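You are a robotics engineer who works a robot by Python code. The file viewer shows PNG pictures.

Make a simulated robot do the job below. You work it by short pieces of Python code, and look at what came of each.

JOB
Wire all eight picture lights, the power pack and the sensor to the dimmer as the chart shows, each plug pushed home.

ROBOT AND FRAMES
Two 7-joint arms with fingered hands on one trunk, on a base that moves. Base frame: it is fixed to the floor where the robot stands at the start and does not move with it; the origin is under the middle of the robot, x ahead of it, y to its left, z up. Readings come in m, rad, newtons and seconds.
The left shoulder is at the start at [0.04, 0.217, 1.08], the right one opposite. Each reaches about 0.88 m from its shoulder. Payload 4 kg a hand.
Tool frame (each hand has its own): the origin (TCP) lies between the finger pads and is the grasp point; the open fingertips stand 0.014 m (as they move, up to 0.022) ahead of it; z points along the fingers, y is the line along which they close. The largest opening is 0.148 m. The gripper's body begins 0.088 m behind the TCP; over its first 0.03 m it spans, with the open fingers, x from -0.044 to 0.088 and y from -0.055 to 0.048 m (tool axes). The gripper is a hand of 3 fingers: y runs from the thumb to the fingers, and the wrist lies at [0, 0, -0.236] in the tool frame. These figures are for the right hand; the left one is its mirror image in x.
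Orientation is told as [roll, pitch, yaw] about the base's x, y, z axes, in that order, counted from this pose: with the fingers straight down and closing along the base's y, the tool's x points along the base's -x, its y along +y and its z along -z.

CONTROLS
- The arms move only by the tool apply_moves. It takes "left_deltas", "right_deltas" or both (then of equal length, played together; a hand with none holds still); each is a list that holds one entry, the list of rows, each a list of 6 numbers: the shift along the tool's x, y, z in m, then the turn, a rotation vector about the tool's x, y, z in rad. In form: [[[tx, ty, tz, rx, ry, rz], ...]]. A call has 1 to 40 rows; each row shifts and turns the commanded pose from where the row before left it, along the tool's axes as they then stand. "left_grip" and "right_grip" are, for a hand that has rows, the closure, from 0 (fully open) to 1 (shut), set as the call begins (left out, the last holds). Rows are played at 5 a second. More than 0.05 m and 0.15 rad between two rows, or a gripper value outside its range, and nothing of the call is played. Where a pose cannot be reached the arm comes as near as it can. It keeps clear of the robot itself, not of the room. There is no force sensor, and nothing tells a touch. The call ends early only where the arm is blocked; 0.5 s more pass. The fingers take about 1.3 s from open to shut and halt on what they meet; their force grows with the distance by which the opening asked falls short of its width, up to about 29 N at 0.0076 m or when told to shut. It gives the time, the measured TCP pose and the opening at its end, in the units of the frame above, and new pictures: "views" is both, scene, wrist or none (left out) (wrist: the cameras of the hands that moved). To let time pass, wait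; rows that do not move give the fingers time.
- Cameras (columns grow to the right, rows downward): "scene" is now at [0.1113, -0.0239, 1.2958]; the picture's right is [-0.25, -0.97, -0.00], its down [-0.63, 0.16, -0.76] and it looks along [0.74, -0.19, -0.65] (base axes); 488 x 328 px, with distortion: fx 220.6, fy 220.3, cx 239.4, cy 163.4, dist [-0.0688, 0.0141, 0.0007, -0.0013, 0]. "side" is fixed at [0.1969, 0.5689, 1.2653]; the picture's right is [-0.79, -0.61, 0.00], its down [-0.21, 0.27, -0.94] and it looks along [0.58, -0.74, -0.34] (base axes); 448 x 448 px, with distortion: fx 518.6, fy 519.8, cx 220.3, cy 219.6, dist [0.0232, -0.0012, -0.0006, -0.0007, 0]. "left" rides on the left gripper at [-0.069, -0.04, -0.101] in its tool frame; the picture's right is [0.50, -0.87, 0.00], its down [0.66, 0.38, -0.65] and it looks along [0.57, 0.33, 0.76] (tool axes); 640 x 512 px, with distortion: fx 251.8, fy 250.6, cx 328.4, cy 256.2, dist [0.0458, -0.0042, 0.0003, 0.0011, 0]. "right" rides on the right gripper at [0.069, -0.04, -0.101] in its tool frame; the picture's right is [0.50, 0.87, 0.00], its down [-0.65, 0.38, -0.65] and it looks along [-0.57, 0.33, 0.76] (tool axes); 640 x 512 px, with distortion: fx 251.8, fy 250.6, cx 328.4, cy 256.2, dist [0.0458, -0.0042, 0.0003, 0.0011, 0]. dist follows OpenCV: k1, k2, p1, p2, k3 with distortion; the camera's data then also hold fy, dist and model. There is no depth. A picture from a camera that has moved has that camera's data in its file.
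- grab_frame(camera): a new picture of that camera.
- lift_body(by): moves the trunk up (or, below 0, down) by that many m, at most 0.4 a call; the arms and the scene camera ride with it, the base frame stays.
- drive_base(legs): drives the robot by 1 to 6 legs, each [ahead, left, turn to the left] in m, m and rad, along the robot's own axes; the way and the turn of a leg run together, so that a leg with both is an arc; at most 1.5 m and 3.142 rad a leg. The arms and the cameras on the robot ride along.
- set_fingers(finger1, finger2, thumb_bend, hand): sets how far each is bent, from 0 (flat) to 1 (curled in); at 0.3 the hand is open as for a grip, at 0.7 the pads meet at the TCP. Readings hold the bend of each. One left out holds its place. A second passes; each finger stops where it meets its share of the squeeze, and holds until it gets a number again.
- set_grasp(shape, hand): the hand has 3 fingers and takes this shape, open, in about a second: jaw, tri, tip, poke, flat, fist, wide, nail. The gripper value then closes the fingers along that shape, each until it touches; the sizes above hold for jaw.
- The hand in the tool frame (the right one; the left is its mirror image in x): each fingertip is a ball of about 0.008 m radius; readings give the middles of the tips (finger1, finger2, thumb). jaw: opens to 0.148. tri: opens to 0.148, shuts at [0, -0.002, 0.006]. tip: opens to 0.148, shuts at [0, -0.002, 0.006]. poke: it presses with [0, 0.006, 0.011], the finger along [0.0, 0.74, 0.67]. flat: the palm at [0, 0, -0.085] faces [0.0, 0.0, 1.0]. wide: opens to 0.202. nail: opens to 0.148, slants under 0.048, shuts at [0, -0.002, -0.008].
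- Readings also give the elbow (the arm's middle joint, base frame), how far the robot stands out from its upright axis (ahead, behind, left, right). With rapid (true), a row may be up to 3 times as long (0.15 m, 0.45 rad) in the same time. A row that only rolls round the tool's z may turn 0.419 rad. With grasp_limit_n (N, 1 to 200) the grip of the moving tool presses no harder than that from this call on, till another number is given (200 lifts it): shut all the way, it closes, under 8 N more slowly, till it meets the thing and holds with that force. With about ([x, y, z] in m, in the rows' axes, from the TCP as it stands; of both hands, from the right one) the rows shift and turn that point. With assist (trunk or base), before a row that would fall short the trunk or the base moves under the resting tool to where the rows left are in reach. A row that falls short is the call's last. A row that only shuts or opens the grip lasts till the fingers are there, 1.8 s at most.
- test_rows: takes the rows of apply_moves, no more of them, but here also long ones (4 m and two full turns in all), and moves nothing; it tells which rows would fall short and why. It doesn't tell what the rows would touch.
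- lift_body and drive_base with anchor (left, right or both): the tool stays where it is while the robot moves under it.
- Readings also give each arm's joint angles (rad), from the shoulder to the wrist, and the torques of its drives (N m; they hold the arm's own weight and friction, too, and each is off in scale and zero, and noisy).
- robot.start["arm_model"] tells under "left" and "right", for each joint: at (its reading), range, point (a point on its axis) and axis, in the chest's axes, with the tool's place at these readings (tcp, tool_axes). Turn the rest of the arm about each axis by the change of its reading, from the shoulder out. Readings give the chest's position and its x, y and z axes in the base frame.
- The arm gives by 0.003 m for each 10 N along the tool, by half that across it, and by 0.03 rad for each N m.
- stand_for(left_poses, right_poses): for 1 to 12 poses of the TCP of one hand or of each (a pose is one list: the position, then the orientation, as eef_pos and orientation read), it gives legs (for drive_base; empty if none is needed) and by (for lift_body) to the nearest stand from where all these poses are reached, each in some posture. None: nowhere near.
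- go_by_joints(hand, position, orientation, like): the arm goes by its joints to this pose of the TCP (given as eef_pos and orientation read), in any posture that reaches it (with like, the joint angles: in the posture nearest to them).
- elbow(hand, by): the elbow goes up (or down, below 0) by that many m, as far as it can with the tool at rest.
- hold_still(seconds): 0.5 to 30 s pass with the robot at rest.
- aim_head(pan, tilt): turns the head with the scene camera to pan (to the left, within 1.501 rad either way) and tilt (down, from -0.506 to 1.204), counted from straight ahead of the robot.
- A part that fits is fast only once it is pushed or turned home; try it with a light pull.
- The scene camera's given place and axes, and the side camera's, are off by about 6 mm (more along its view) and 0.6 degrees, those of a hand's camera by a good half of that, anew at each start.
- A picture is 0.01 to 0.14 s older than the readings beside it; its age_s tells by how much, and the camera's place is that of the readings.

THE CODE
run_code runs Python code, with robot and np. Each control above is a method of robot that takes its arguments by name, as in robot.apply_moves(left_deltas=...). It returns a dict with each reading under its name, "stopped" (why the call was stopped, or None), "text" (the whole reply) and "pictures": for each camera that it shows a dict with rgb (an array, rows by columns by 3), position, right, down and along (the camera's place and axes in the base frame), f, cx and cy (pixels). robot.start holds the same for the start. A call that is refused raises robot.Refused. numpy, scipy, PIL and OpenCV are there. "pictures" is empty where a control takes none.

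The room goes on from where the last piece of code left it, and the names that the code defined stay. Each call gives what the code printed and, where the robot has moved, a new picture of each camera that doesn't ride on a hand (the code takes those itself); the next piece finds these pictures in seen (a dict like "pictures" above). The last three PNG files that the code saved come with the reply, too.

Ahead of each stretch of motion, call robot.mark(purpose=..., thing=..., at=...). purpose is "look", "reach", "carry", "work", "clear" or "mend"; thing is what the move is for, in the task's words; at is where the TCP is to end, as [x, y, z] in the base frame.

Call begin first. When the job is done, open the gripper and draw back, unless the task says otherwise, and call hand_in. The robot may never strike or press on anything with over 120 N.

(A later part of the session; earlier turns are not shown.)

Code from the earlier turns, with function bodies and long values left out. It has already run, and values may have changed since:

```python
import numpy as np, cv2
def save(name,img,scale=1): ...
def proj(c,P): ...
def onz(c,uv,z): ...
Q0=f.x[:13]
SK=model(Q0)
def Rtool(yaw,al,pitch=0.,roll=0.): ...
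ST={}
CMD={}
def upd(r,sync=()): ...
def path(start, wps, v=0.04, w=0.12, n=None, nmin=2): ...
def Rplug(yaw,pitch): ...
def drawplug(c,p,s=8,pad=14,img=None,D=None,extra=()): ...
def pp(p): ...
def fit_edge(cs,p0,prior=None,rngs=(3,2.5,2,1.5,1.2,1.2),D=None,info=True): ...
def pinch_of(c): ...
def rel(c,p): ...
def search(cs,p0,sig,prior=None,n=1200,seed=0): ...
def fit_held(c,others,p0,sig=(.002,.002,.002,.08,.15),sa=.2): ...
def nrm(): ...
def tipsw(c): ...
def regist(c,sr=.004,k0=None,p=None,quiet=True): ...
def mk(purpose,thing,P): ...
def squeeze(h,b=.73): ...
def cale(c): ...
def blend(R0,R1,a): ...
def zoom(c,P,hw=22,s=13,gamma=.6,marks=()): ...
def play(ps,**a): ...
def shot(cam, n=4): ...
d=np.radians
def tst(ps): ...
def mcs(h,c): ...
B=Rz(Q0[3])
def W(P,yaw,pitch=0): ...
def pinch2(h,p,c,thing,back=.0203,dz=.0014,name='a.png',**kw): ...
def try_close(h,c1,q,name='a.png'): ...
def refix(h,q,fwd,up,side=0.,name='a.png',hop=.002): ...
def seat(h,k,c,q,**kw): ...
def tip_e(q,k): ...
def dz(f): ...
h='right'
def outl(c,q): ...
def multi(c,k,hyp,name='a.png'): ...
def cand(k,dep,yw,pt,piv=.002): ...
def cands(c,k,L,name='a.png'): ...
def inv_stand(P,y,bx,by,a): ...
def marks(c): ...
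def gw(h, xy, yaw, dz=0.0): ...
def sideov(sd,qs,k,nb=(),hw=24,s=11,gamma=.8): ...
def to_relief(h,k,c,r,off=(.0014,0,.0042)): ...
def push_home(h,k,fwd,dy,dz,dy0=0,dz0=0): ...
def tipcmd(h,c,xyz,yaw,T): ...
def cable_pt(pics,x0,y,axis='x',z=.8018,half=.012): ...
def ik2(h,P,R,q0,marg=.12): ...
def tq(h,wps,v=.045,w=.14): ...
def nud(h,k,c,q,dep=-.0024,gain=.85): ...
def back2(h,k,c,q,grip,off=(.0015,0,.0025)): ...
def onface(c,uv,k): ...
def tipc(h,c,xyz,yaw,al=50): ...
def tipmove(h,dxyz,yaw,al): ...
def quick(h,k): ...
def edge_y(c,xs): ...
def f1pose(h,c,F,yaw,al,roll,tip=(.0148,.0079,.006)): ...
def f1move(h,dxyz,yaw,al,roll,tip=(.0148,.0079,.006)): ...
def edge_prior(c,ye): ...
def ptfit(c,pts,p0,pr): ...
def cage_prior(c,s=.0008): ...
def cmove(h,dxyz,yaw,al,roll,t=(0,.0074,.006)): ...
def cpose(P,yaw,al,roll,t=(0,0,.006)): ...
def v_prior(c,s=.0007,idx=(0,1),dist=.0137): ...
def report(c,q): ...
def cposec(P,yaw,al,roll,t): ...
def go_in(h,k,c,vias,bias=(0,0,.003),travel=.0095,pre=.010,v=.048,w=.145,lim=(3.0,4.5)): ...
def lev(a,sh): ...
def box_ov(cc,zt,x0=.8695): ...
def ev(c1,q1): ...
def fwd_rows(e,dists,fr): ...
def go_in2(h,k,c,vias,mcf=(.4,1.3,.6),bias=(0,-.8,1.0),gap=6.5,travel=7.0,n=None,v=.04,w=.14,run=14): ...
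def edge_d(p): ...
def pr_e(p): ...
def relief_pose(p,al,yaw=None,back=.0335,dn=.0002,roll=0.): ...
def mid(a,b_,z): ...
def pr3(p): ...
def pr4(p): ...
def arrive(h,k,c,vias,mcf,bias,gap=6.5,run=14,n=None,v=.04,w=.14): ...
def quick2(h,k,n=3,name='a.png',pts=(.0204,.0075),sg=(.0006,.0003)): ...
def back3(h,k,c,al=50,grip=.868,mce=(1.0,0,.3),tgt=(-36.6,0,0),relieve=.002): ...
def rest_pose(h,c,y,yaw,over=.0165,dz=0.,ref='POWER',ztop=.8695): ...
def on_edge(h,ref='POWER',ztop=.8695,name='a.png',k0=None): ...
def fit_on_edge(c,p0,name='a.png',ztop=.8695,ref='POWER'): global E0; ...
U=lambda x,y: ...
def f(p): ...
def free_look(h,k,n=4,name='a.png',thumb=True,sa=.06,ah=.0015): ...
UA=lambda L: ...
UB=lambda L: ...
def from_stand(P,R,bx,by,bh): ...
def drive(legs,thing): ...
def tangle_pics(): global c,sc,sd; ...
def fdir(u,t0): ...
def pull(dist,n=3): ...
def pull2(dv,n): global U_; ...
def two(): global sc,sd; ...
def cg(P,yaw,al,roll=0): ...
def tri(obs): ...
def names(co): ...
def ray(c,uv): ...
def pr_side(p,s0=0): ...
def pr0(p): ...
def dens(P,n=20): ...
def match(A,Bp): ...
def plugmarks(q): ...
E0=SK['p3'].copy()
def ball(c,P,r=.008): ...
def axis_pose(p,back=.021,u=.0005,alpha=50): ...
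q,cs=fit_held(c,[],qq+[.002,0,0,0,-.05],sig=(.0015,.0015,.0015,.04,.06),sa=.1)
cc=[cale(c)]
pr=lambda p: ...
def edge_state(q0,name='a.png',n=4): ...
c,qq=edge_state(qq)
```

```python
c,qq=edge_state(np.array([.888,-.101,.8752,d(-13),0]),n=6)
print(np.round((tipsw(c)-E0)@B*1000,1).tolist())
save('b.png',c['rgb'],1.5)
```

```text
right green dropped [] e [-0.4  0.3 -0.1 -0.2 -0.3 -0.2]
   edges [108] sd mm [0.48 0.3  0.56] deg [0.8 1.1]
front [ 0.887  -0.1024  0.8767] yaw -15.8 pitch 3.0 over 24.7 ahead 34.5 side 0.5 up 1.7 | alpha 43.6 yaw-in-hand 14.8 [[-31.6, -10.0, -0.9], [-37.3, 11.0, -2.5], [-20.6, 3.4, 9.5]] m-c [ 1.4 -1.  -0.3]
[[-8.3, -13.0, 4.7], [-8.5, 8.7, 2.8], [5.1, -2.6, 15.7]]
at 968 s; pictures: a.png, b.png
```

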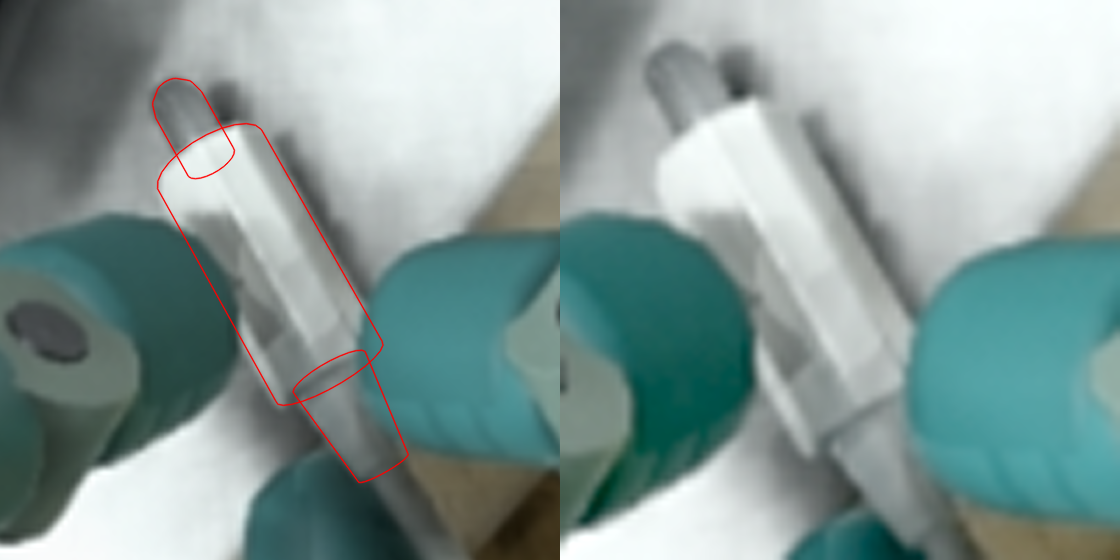

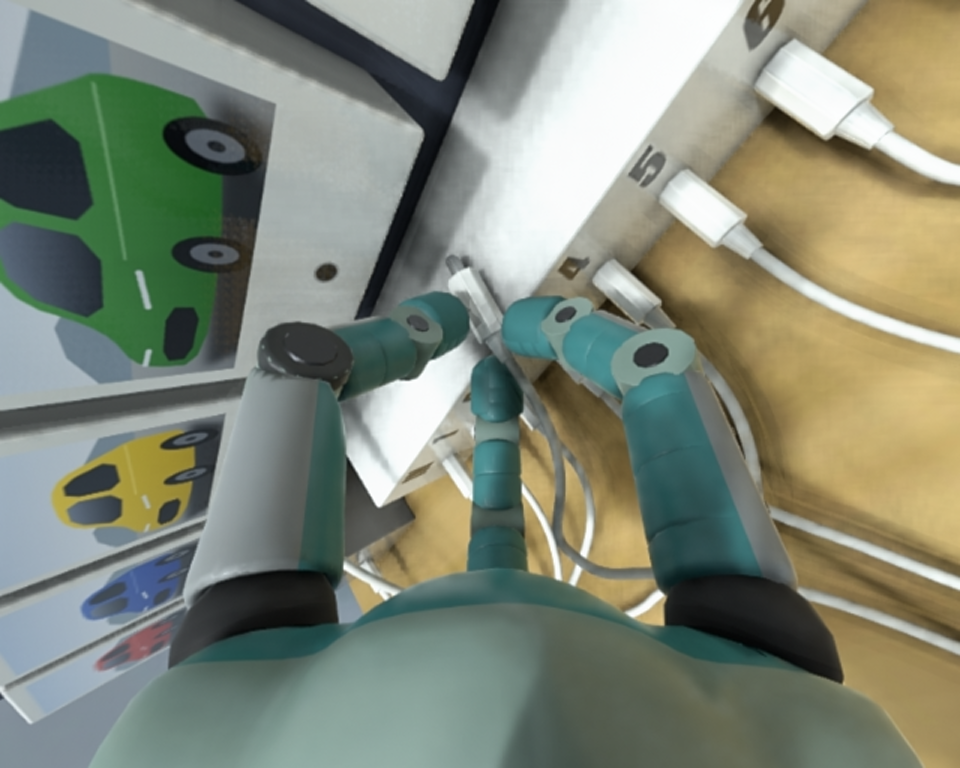

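```python
r=upd(robot.set_fingers(thumb_bend=.648,hand=h))
print(np.round(1000*np.array(ST['right_fingertips']),1))
c,qq=edge_state(qq,n=5)
```

```text
[[ 11.1   5.8   6. ]
 [ -9.7   6.    7.5]
 [ -0.3 -19.2   5.9]]
   right green dropped [] e [-0.6 -1.1 -0.5  0.7 -0.5  0.2]
   edges [65] sd mm [0.58 0.37 0.66] deg [2.  2.5]
front [ 0.8832 -0.1019  0.8752] yaw -21.1 pitch -1.2 over 20.9 ahead 29.9 side -2.0 up 3.2 | alpha 48.1 yaw-in-hand 20.0 [[-26.8, -12.1, -2.8], [-33.0, 7.8, -4.0], [-15.1, 4.4, 15.8]] m-c [0.1 0.5 0. ]
at 972 s; pictures: scene, side, a.png
```

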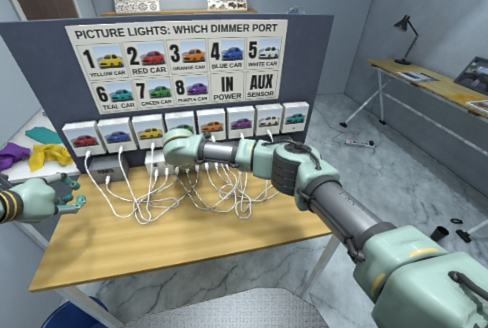

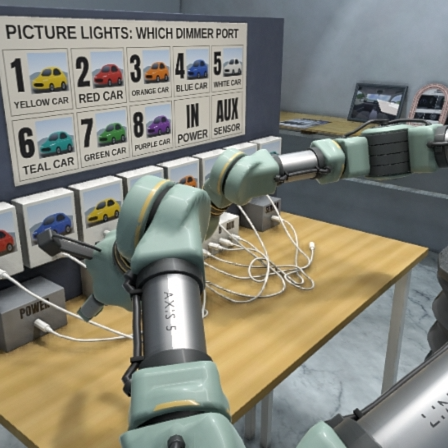

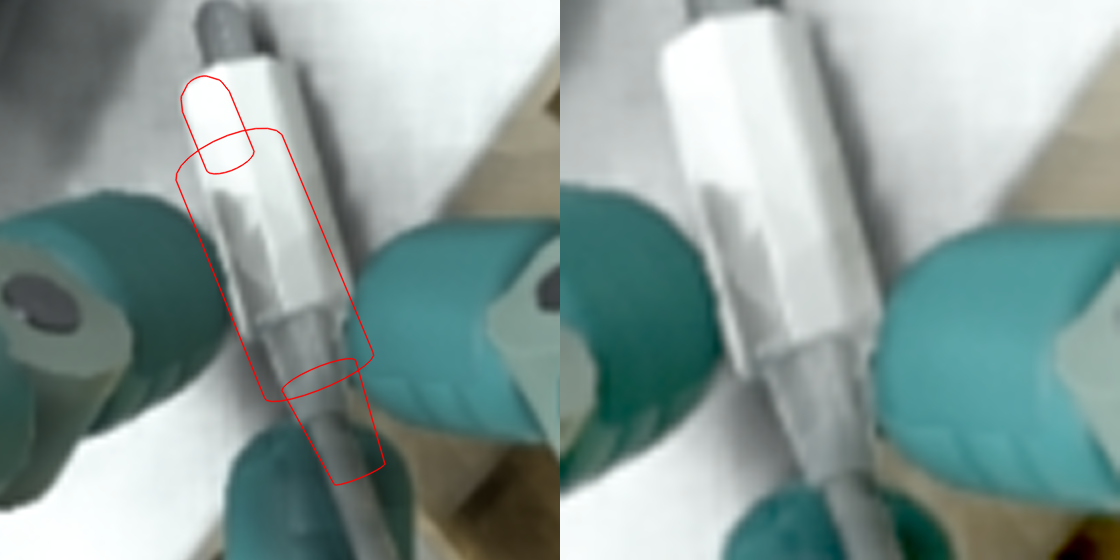

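```python
cc=[cale(c)]
u0=proj(cc[0],qq[:3]-.017*nrm())
Pf_=onz(cc[0],u0+(np.array([735-840,20-280]))/7,.8755); Pr_=onz(cc[0],u0+(np.array([812-840,352-280]))/7,.8755); v_=Pf_-Pr_
print(Pf_,np.linalg.norm(v_))
p0=np.r_[Pf_,np.arctan2(v_[1],v_[0]),0]
prf=lambda p: np.array([(p[2]-.8695-.0057)/.001,(p[4])/.15])
qq=search(cc,p0,(.0015,.001,.0005,.05,.05),prf,n=700); qq=fit_edge(cc,qq,prf,rngs=(1.5,1.2,1.2))
print(pp(qq),'over %.1f'%((qq[:3]-E0)@nrm()*1000),np.round((tipsw(c)-qq[:3])@Rplug(qq[3],qq[4])*1000,1).tolist(),np.round((tipsw(c)-E0)@B*1000,1).tolist())
save('a.png',np.hstack([drawplug(cc[0],qq,pad=14),cv2.resize(c['rgb'][130:410,230:510],(560,560),interpolation=cv2.INTER_CUBIC)]))
```

```text
[ 0.8868 -0.1104  0.8755] 0.026692600930042446
   edges [130] sd mm [0.43 0.25 0.52] deg [0.9 1. ]
front [ 0.8862 -0.1086  0.876 ] yaw -27.8 pitch -4.7 over 24.0 [[-30.7, -10.6, -5.5], [-39.1, 8.4, -7.4], [-22.1, 7.3, 13.6]] [[-8.5, -13.2, 3.5], [-7.7, 7.6, 2.3], [8.4, -1.7, 21.8]]
at 972 s; pictures: a.png
```

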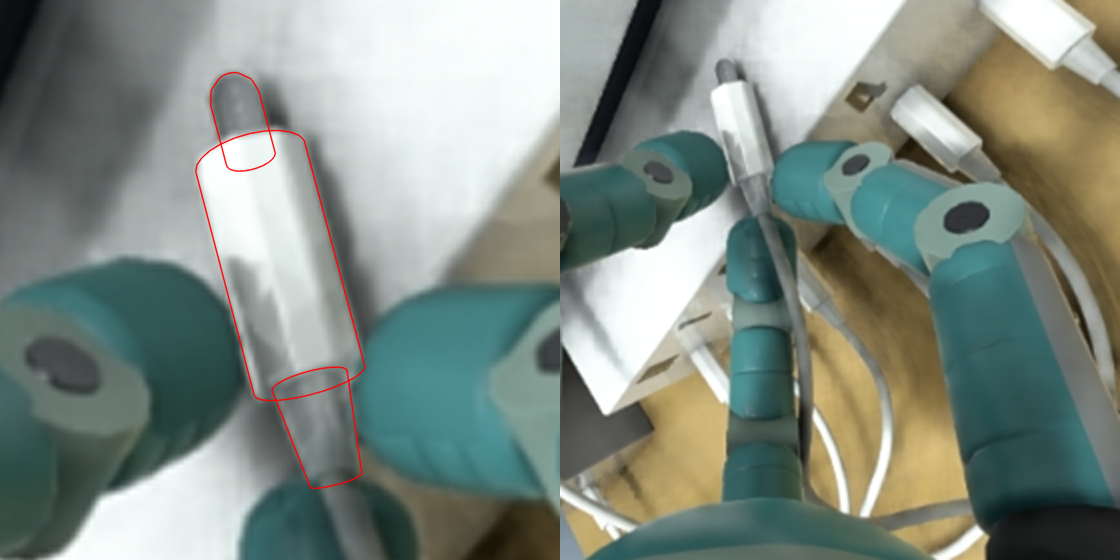

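```python
squeeze(h,.642)
def top_state(q0,name='a.png',n=4,sig=(.003,.003,.0005,.1,.05)):
    c=regist(shot(h,n)); cc=[cale(c)]
    prf=lambda p: np.array([(p[2]-.8695-.0057)/.0006,(p[4])/.15])
    qq=search(cc,q0,sig,prf,n=1000); qq=fit_edge(cc,qq,prf,rngs=(1.5,1.2,1.2))
    print(pp(qq),'over %.1f'%((qq[:3]-E0)@nrm()*1000),np.round((tipsw(c)-qq[:3])@Rplug(qq[3],qq[4])*1000,1).tolist(),np.round((tipsw(c)-E0)@B*1000,1).tolist(),'m-c',np.round(mcs(h,c)*1000,1))
    save(name,np.hstack([drawplug(cc[0],qq,pad=14),cv2.resize(c['rgb'][110:390,210:490],(560,560),interpolation=cv2.INTER_CUBIC)]))
    return c,qq
c,q2=top_state(qq)
```

```text
tips [[16.3, 9.3, 6.3], [-17.2, 9.6, 5.8], [-0.3, -19.2, 5.9]]
   right green dropped [] e [-0.6 -1.1 -0.5  0.7 -0.6  0.2]
   edges [192] sd mm [0.37 0.21 0.46] deg [1.1 1.3]
front [ 0.8811 -0.11    0.8743] yaw -40.4 pitch 3.5 over 19.0 [[-23.6, -18.2, -2.6], [-45.2, 7.3, -1.2], [-18.0, 6.8, 18.1]] [[-10.7, -18.4, 0.7], [-11.4, 15.1, 0.9], [8.4, -1.7, 21.8]] m-c [0.1 0.5 0. ]
at 973 s; pictures: scene, side, a.png
```

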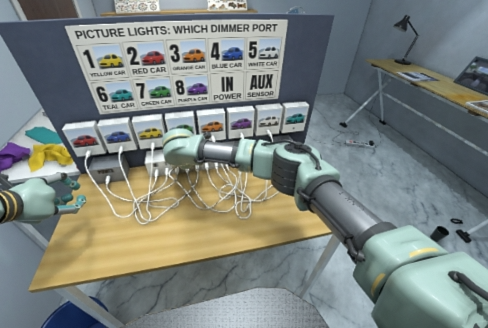

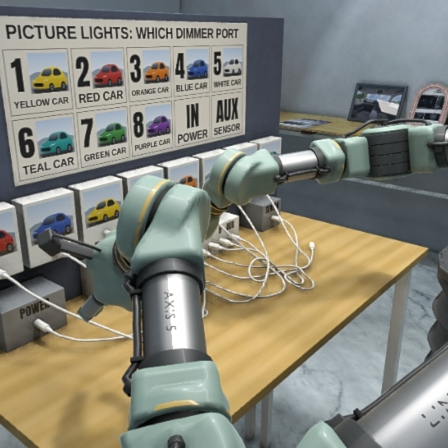

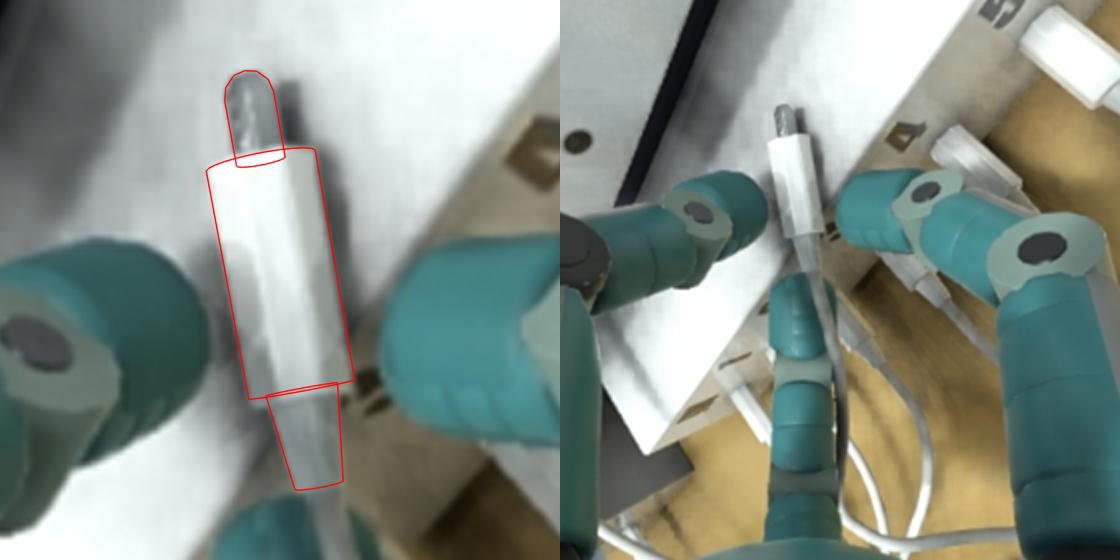

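```python
squeeze(h,.675)
squeeze(h,.712)
c,q2=top_state(np.array([.886,-.099,.8752,d(-12),0]))
```

```text
tips [[11.6, 6.9, 6.0], [-12.0, 7.0, 5.5], [-0.3, -19.2, 5.9]]
   tips [[9.3, 3.2, 5.9], [-7.3, 3.1, 5.3], [-0.2, -19.0, 6.3]]
   right green dropped [] e [-0.5 -1.2 -0.5  0.8 -0.5  0.2]
   edges [67] sd mm [0.58 0.34 0.59] deg [2.6 3.9]
front [ 0.8793 -0.1002  0.8752] yaw -10.8 pitch -1.7 over 17.0 [[-23.1, -6.0, -0.8], [-26.3, 10.3, -0.4], [-10.0, 6.0, 15.5]] [[-6.9, -11.3, 5.5], [-7.3, 5.3, 6.0], [8.6, -1.8, 21.5]] m-c [0.  0.6 0.1]
at 975 s; pictures: scene, side, a.png
```

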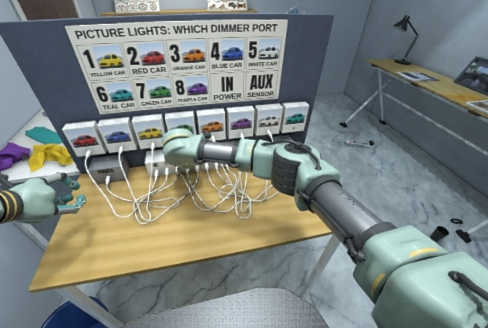

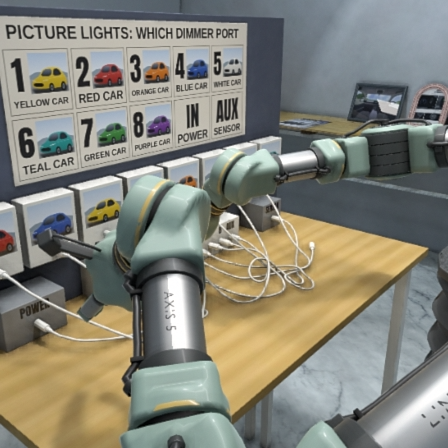

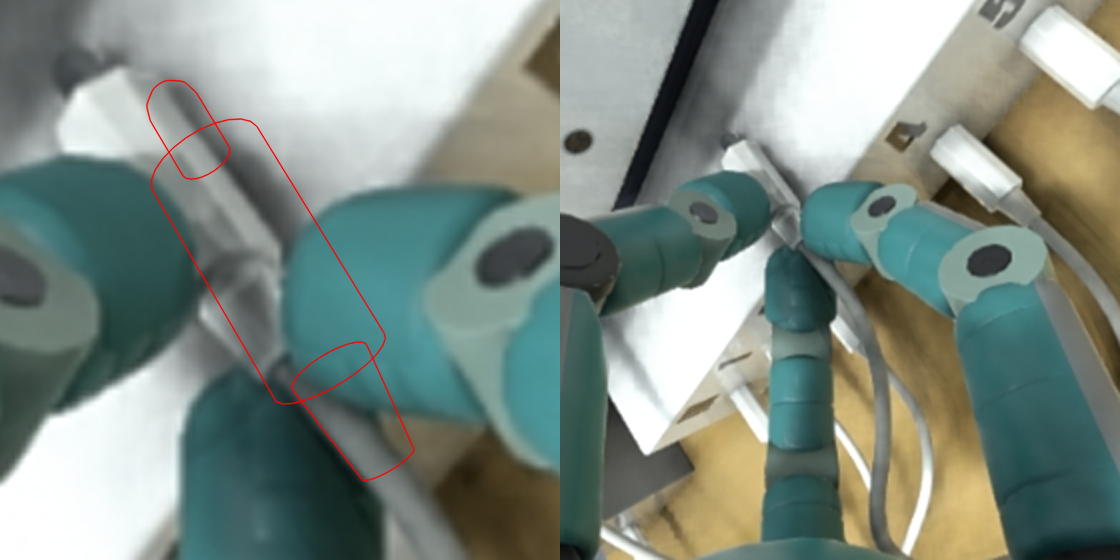

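```python
cc=[cale(c)]
res=[]
for pit in [0,-.15,-.3]:
    Pf_=onz(cc[0],(210+(735-560)/2,110+152/2),.8755)
    p0=np.r_[Pf_,d(2),pit]
    prf=lambda p: np.array([(p[2]-.8695-.0057)/.0006,(p[4]+.1)/.3])
    x=search(cc,p0,(.0015,.001,.0005,.08,.08),prf,n=900); x=fit_edge(cc,x,prf,rngs=(1.5,1.2,1.2)); res.append(x)
    print(pp(x),'over %.1f'%((x[:3]-E0)@nrm()*1000),np.round((tipsw(c)-x[:3])@Rplug(x[3],x[4])*1000,1).tolist())
save('a.png',np.hstack([drawplug(cc[0],x,pad=14) for x in res]),.85)
save('b.png',zoom(c,res[1][:3]-.02*nrm(),hw=40,s=10,marks=[ball(c,P) for P in tipsw(c)]))
```

```text
edges [75] sd mm [0.53 0.34 0.57] deg [1.  1.5]
front [ 0.8925 -0.0954  0.8753] yaw -2.3 pitch -5.1 over 30.0 [[-36.6, -7.7, -3.6], [-37.3, 8.9, -3.1], [-22.8, 2.1, 13.7]]
   edges [74] sd mm [0.53 0.34 0.57] deg [1.  1.5]
front [ 0.8925 -0.0954  0.8753] yaw -2.3 pitch -5.1 over 30.0 [[-36.6, -7.7, -3.5], [-37.3, 8.8, -3.1], [-22.8, 2.1, 13.7]]
   edges [61] sd mm [0.6  0.32 0.57] deg [1.7 2.2]
front [ 0.8913 -0.0956  0.8754] yaw 6.2 pitch -19.2 over 28.8 [[-34.1, -2.3, -12.3], [-32.6, 14.2, -11.2], [-23.7, 5.2, 8.2]]
at 975 s; pictures: a.png, b.png
```

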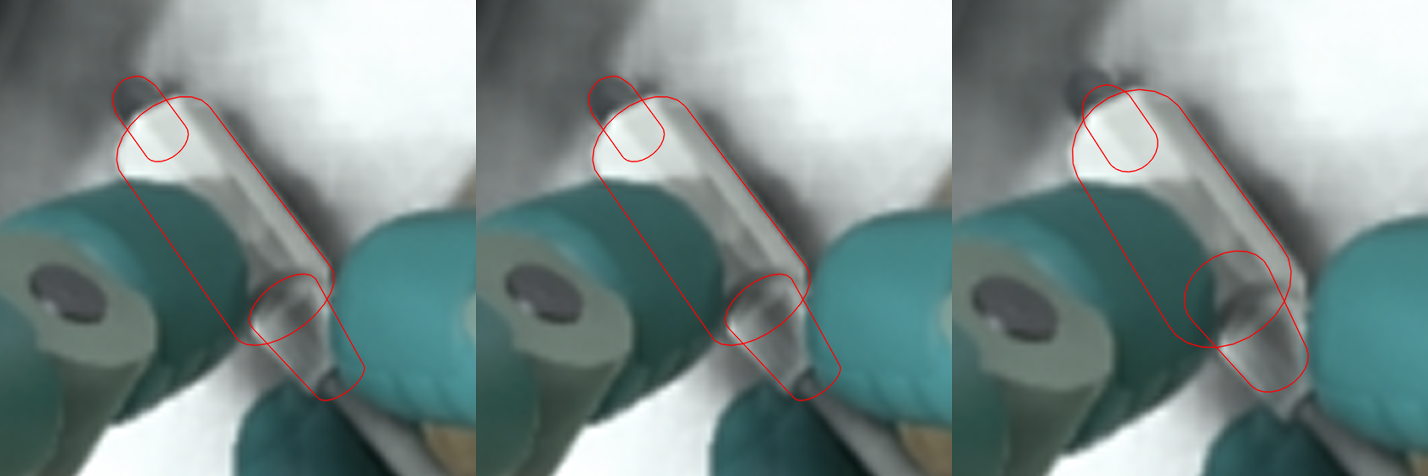

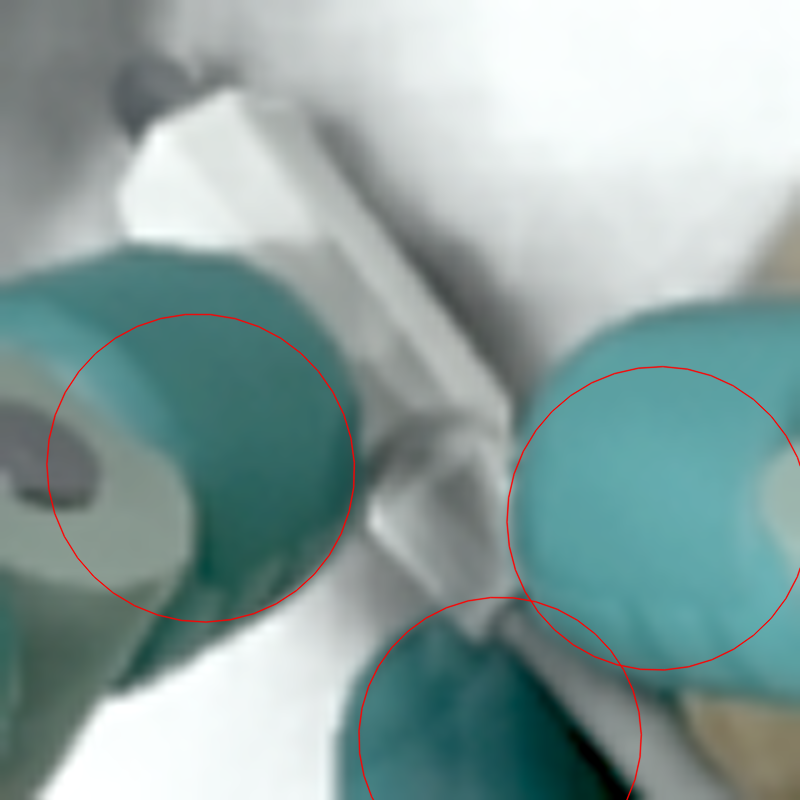

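```python
q=res[0]
r=upd(robot.set_fingers(finger1=.73,finger2=.73,thumb_bend=.664,hand=h))
print(np.round(1000*np.array(ST['right_fingertips']),1))
Pc,Rc=CMD[h]
mk('carry','green light plug',Pc+[-.016,0,.014])
play({h:[(Pc+[-.002,0,.003],Rc),(Pc+[-.009,0,.008],Rc),(Pc+[-.016,0,.013],Rc),(Pc+[-.018,0,.015],Rc)]})
c=regist(shot(h,3)); cc=[cale(c)]
print(np.round(1000*np.array(ST['right_fingertips']),1))
G,Rt=pinch_of(c)
save('a.png',np.hstack([cv2.resize(zoom(c,G+.012*nrm(),hw=50,s=6),(560,560)),cv2.resize(c['rgb'],(700,560))]))
```

```text
[[  7.6   5.    5.2]
 [ -8.2   3.6   4.7]
 [ -0.3 -14.4   5.6]]
  right t=977.5 m-c [ 1.  -2.2  1.5] q [ 1.36  0.12 -1.51  1.26  1.01 -1.49 -1.4 ]
   right green dropped [] e [-0.1  0.2  0.  -0.2 -0.1 -0.1]
[[  8.    3.5   4.8]
 [ -7.    1.    4.2]
 [ -0.6 -18.9   7.4]]
at 977 s; pictures: scene, side, a.png
```

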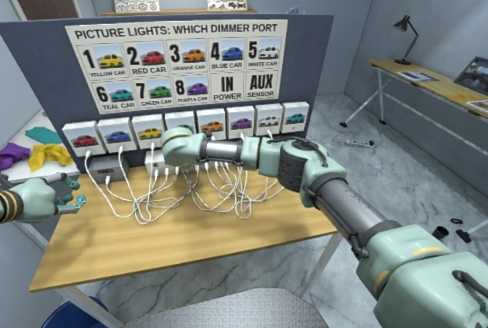

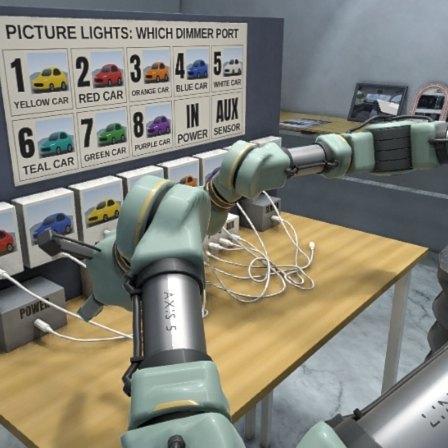

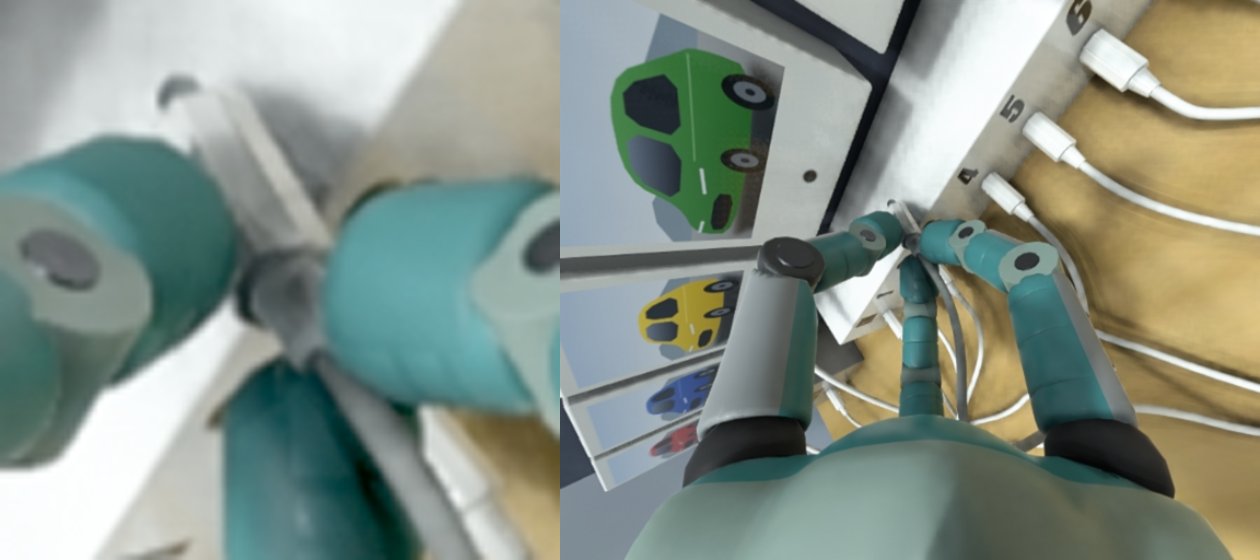

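```python
res=[]
u0=proj(cc[0],G+.012*nrm())
Pf_=onz(cc[0],u0+(np.array([205,115])-280)/5.6,.8755)
for pit in [-.35,-.55]:
    p0=np.r_[Pf_,d(-2),pit]
    prf=lambda p: np.array([(min(p[2]-.0057*np.cos(p[4]),p[2]+.0095*np.sin(p[4])-.002)-.8695)/.0008,(p[4]+.45)/.3])
    x=search(cc,p0,(.0015,.001,.001,.08,.08),prf,n=900); x=fit_edge(cc,x,prf,rngs=(1.5,1.2,1.2)); res.append(x)
    print(pp(x),'over %.1f'%((x[:3]-E0)@nrm()*1000),np.round((tipsw(c)-x[:3])@Rplug(x[3],x[4])*1000,1).tolist())
save('a.png',np.hstack([drawplug(cc[0],x,pad=14) for x in res]),.85)
print(np.round((tipsw(c)-E0)@B*1000,1).tolist())
# reach test for a level hand at the green socket
for al in [70,80,88]:
    R=Rtool(Q0[3],d(al)); print(al,tst({h:path(CMD[h],[(SK['green']-.045*nrm(),R)])}))
```

```text
edges [62] sd mm [0.56 0.42 0.73] deg [1.3 1.9]
front [ 0.8771 -0.0894  0.8755] yaw -6.2 pitch -5.3 over 14.5 [[-41.8, -16.5, 11.2], [-42.1, -1.4, 13.5], [-26.8, -6.4, 27.2]]
   edges [43] sd mm [0.7  0.53 0.85] deg [1.5 1.7]
front [ 0.8792 -0.0901  0.8755] yaw 6.6 pitch -24.3 over 16.5 [[-47.4, -6.1, -4.9], [-45.3, 8.6, -1.6], [-36.7, 0.1, 15.8]]
[[-27.4, -11.5, 21.0], [-26.2, 3.5, 23.2], [-10.2, -2.8, 35.5]]
5 rows: every row is in reach
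right fingertips at the last pose, as now bent (base frame): [[0.857, -0.101, 0.919], [0.857, -0.086, 0.921], [0.868, -0.094, 0.939]]
70 True
7 rows: every row is in reach
right fingertips at the last pose, as now bent (base frame): [[0.858, -0.102, 0.92], [0.858, -0.087, 0.921], [0.865, -0.094, 0.941]]
80 True
8 rows: every row is in reach
right fingertips at the last pose, as now bent (base frame): [[0.858, -0.102, 0.92], [0.858, -0.087, 0.922], [0.862, -0.094, 0.942]]
88 True
at 977 s; pictures: scene, side, a.png
```

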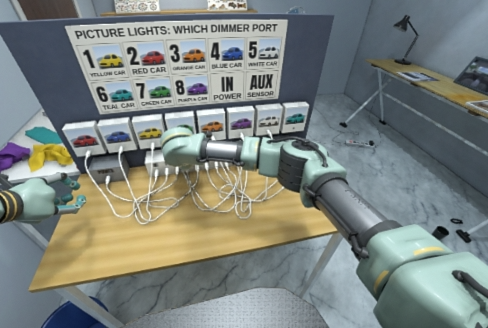

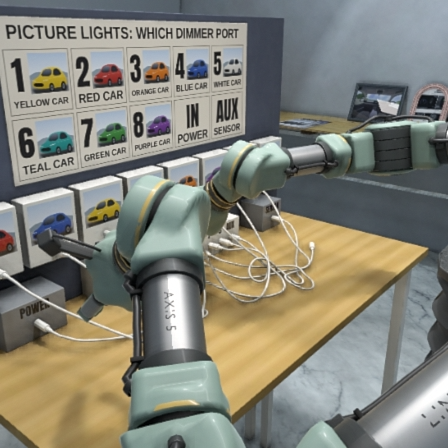

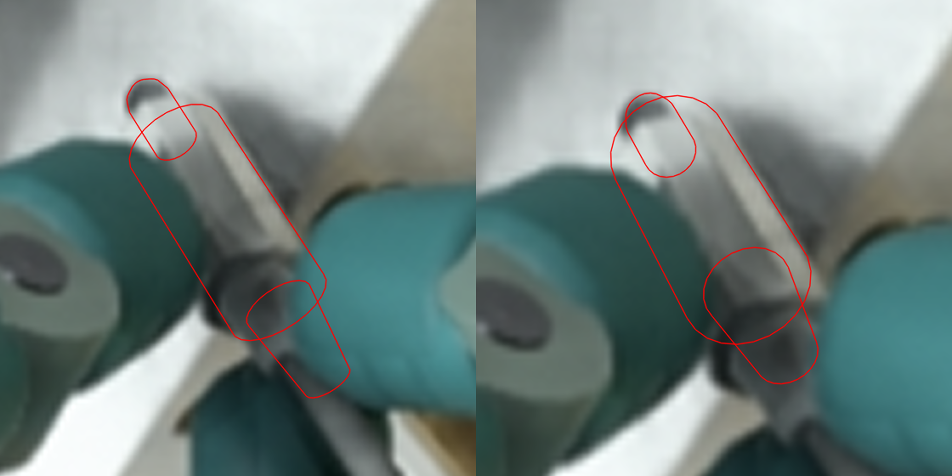

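```python
res=[]
G,Rt=pinch_of(c)
for pit,yw in [(-.2,0),(-.35,0),(-.5,.1)]:
    X=Rplug(yw,pit)[:,0]; p0=np.r_[G+.039*X+[0,0,.003],yw,pit]
    def prg(p):
        X=Rplug(p[3],p[4])[:,0]; e=p[:3]-.038*X-G-[0,0,.002]
        return e/np.array([.003,.001,.003])
    x=search(cc,p0,(.002,.002,.002,.08,.08),prg,n=1200); x=fit_edge(cc,x,prg,rngs=(1.5,1.2,1.2)); res.append(x)
    print(pp(x),'over %.1f'%((x[:3]-E0)@nrm()*1000),np.round((tipsw(c)-x[:3])@Rplug(x[3],x[4])*1000,1).tolist())
save('a.png',np.hstack([drawplug(cc[0],x,pad=14) for x in res]),.85)
sd=shot('side',8); save('b.png',zoom(sd,G,hw=40,s=10))
```

```text
edges [59] sd mm [0.65 0.49 0.87] deg [0.7 1. ]
front [ 0.8714 -0.0942  0.8839] yaw 0.3 pitch -16.8 over 8.9 [[-36.9, -7.0, -4.2], [-36.0, 8.0, -1.6], [-24.4, 1.2, 14.8]]
   edges [59] sd mm [0.65 0.49 0.87] deg [0.7 1. ]
front [ 0.8714 -0.0942  0.8839] yaw 0.3 pitch -16.8 over 8.9 [[-36.9, -7.0, -4.2], [-36.0, 8.0, -1.6], [-24.3, 1.2, 14.8]]
   edges [33] sd mm [0.76 0.96 1.57] deg [1.8 2.4]
front [ 0.8713 -0.0896  0.8767] yaw 7.8 pitch -28.2 over 8.7 [[-39.7, -6.7, -5.6], [-37.6, 7.9, -2.0], [-30.3, -0.8, 15.9]]
at 977 s; pictures: a.png, b.png
```

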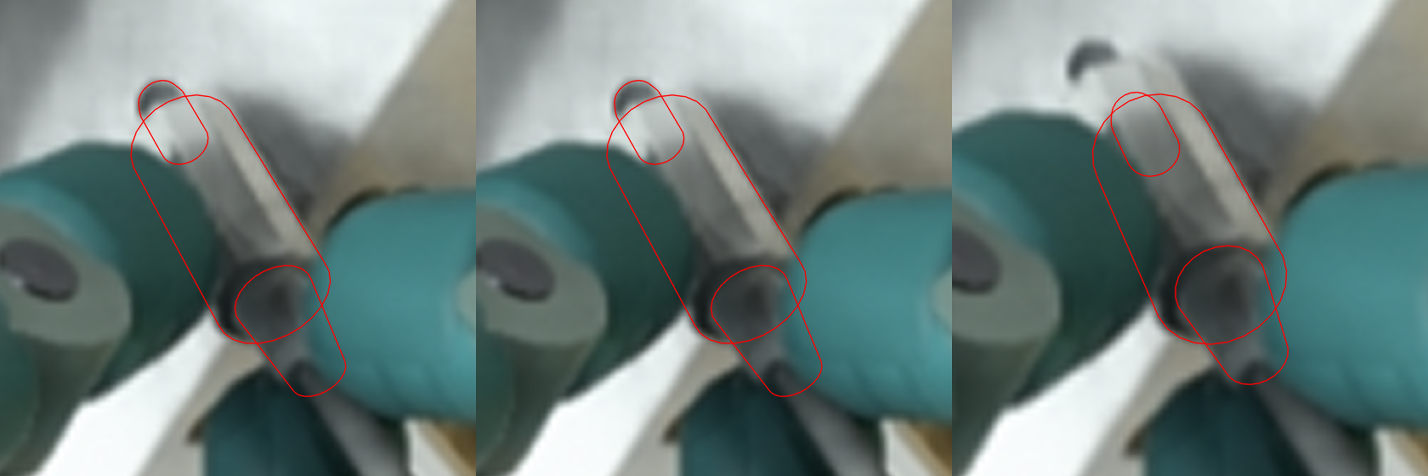

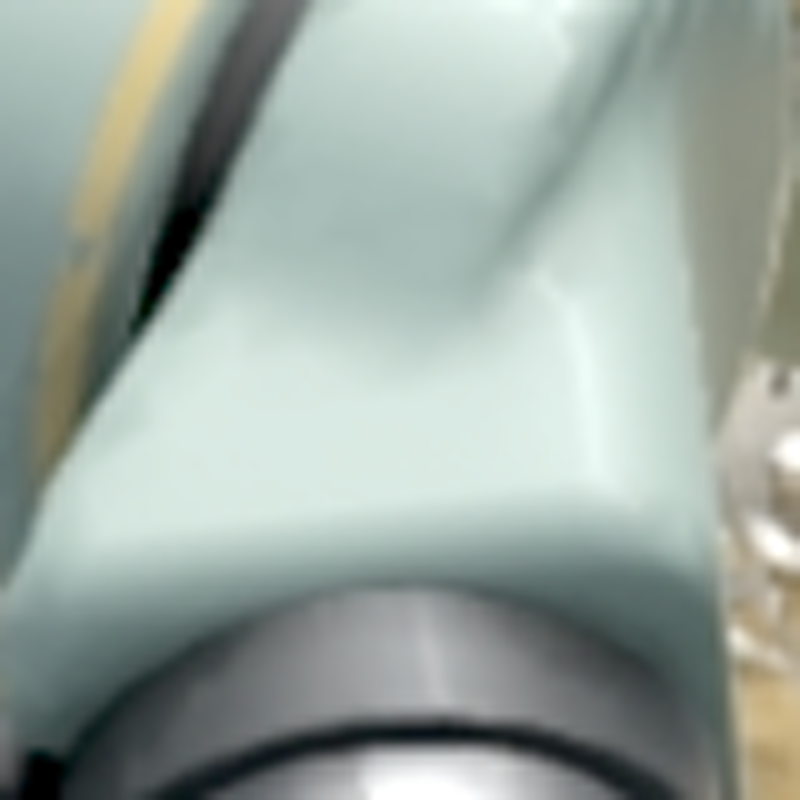

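```python
q=res[0]
r=upd(robot.set_fingers(thumb_bend=.69,hand=h))
print(np.round(1000*np.array(ST['right_fingertips']),1))
def cage_fit(q0,name='a.png',n=4,a0=.036,starts=((0,0),(-.2,0),(-.4,0)),k_=None):
    c=regist(shot(h,n)); cc=[cale(c)]
    G=tipsw(c)[:2].mean(0)*2/3+tipsw(c)[2]/3
    out=[]
    for dp,dy in starts:
        X=Rplug(q0[3]+dy,q0[4]+dp)[:,0]; p0=np.r_[G+a0*X,q0[3]+dy,q0[4]+dp]
        def prg(p):
            X=Rplug(p[3],p[4])[:,0]; dd=p[:3]-G; a=dd@X; e=dd-a*X
            return np.r_[e/.0015,(a-a0)/.006]
        x=search(cc,p0,(.002,.002,.002,.08,.08),prg,n=900); x=fit_edge(cc,x,prg,rngs=(1.5,1.2,1.2)); out.append(x)
        print(pp(x),np.round((tipsw(c)-x[:3])@Rplug(x[3],x[4])*1000,1).tolist())
    save(name,np.hstack([drawplug(cc[0],x,pad=14) for x in out]),.85)
    return c,out
c,res=cage_fit(q)
save('b.png',cv2.resize(c['rgb'][110:390,210:490],(840,840),interpolation=cv2.INTER_CUBIC))
```

```text
[[ 7.4  6.8  4.7]
 [-6.4  5.2  4.6]
 [ 0.1 -8.   6.7]]
   right green dropped [] e [-0.1  0.2  0.  -0.2 -0.1 -0.1]
   edges [32] sd mm [2.98 1.66 3.7 ] deg [3.6 3. ]
front [ 0.8669 -0.0948  0.8753] yaw -0.8 pitch -28.8 [[-36.4, -6.3, -4.7], [-36.1, 7.5, -3.1], [-30.8, 1.0, 9.2]]
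   edges [31] sd mm [2.98 1.67 3.7 ] deg [3.6 3. ]
front [ 0.8669 -0.0948  0.8753] yaw -0.8 pitch -28.8 [[-36.4, -6.3, -4.7], [-36.1, 7.5, -3.1], [-30.8, 1.0, 9.2]]
   edges [32] sd mm [2.97 1.66 3.69] deg [3.6 3. ]
front [ 0.8669 -0.0948  0.8753] yaw -0.8 pitch -28.8 [[-36.4, -6.3, -4.7], [-36.0, 7.5, -3.1], [-30.7, 1.0, 9.2]]
at 978 s; pictures: scene, side, a.png, b.png
```

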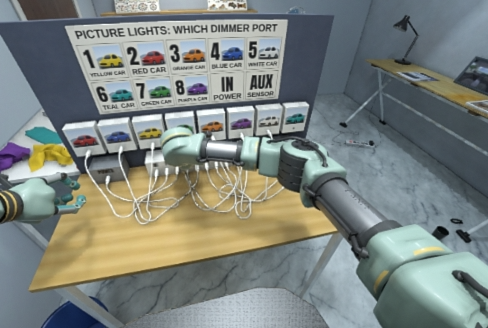

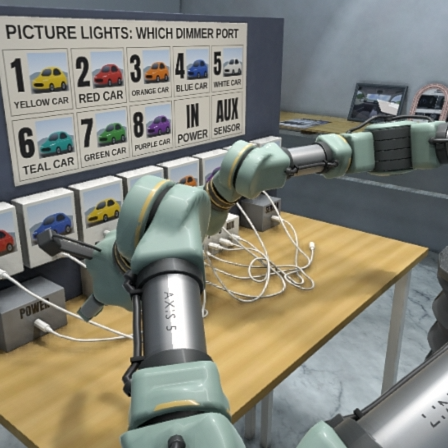

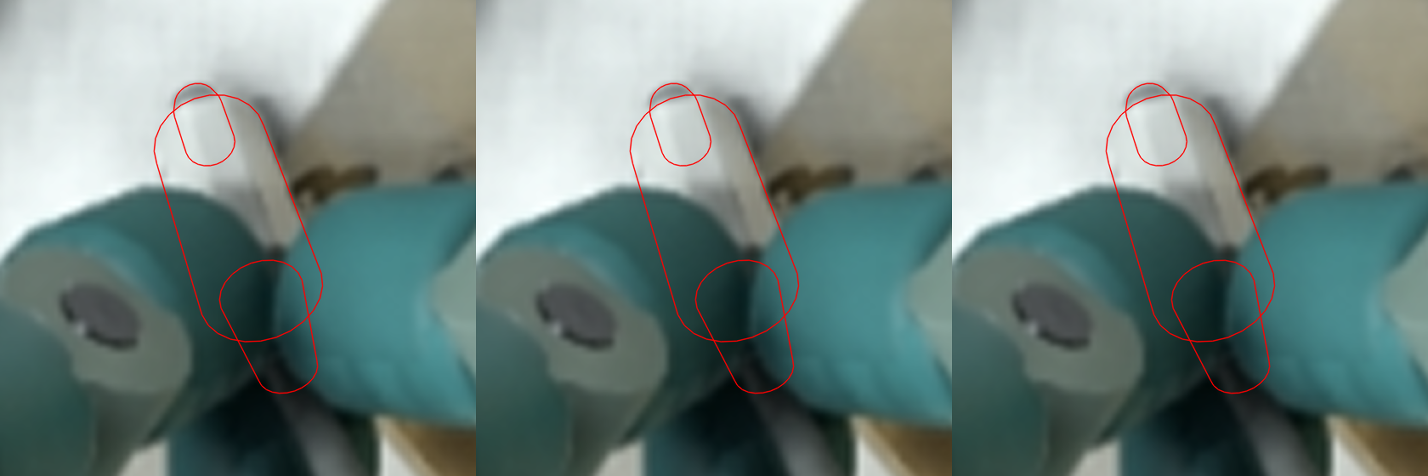

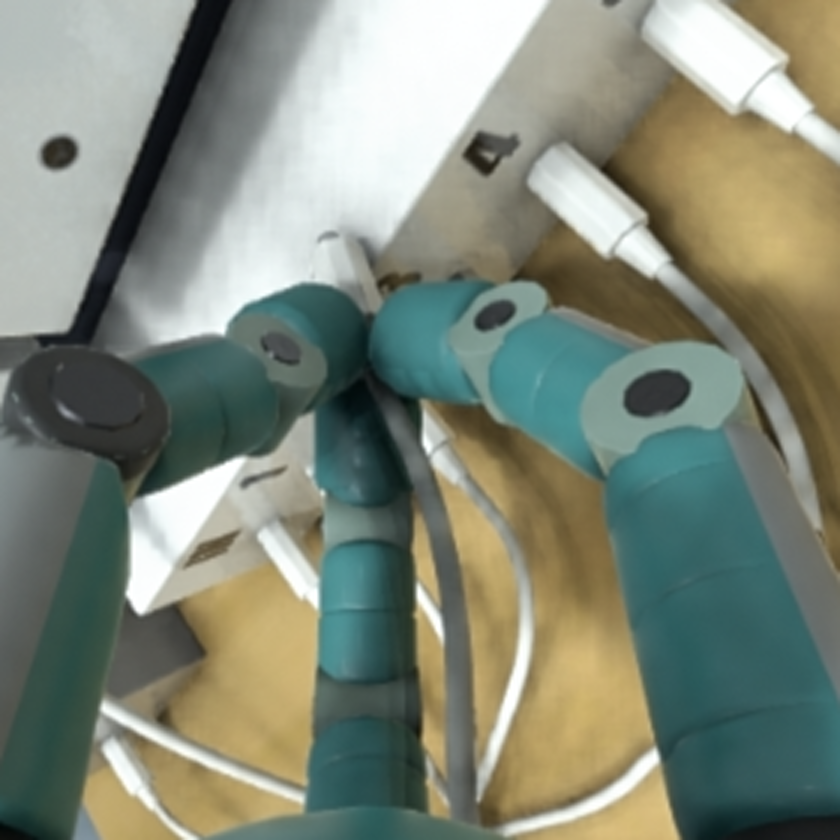

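```python
q=res[0]
r=upd(robot.set_fingers(thumb_bend=.715,hand=h))
print(np.round(1000*np.array(ST['right_fingertips']),1))
Pc,Rc=CMD[h]; t=np.array([0,0,.006])
g0=Pc+Rc@t; R=Rtool(Q0[3],d(86)); g1=SK['green']-.062*nrm()
wps=[(g0+[-.004,0,.010]-blend(Rc,R,.25)@t,blend(Rc,R,.25)),(g1-R@t,R)]
ps=path(CMD[h],wps,w=.12)
print(len(ps),tst({h:ps}))
mk('carry','green light plug',ps[-1][0])
play({h:ps})
print(np.round(1000*np.array(ST['right_fingertips']),1))
c,res=cage_fit(np.array([0,0,0,Q0[3],0]),a0=.034,starts=((0,0),(-.2,0),(.2,0)))
save('b.png',cv2.resize(c['rgb'][110:390,210:490],(840,840),interpolation=cv2.INTER_CUBIC))
```

```text
[[ 9.6  4.7  5.3]
 [-6.   3.6  4.6]
 [-0.1 -7.2  5.1]]
8 rows: every row is in reach
right fingertips at the last pose, as now bent (base frame): [[0.835, -0.102, 0.919], [0.835, -0.086, 0.92], [0.836, -0.093, 0.931]]
8 True
  right t=981.4 m-c [-0.7 -3.   3.4] q [ 1.21  0.14 -1.7   1.41  0.15 -1.6  -0.87]
[[ 9.6  4.7  5.3]
 [-6.2  5.   3.4]
 [-0.1 -7.2  5.1]]
   right green dropped [] e [ 0.5  0.5  0.1 -0.6  0.5  0.1]
   edges [31] sd mm [2.79 1.12 0.74] deg [2.1 1.9]
front [ 0.8678 -0.0948  0.9246] yaw -2.0 pitch 4.4 [[-33.1, -8.5, -3.6], [-35.2, 7.2, -3.5], [-31.7, 1.1, 8.3]]
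   edges [18] sd mm [6.33 2.73 2.43] deg [8.2 1.7]
front [ 0.8656 -0.1037  0.911 ] yaw -17.8 pitch -19.7 [[-30.5, -8.0, -3.0], [-36.5, 6.6, -5.2], [-36.6, 1.4, 7.5]]
   edges [20] sd mm [6.43 3.   2.33] deg [6.  5.8]
front [ 0.8675 -0.0936  0.9282] yaw -2.5 pitch 7.3 [[-33.2, -10.0, -5.6], [-35.4, 5.7, -5.3], [-31.3, -0.4, 6.3]]
at 981 s; pictures: scene, side, a.png, b.png
```

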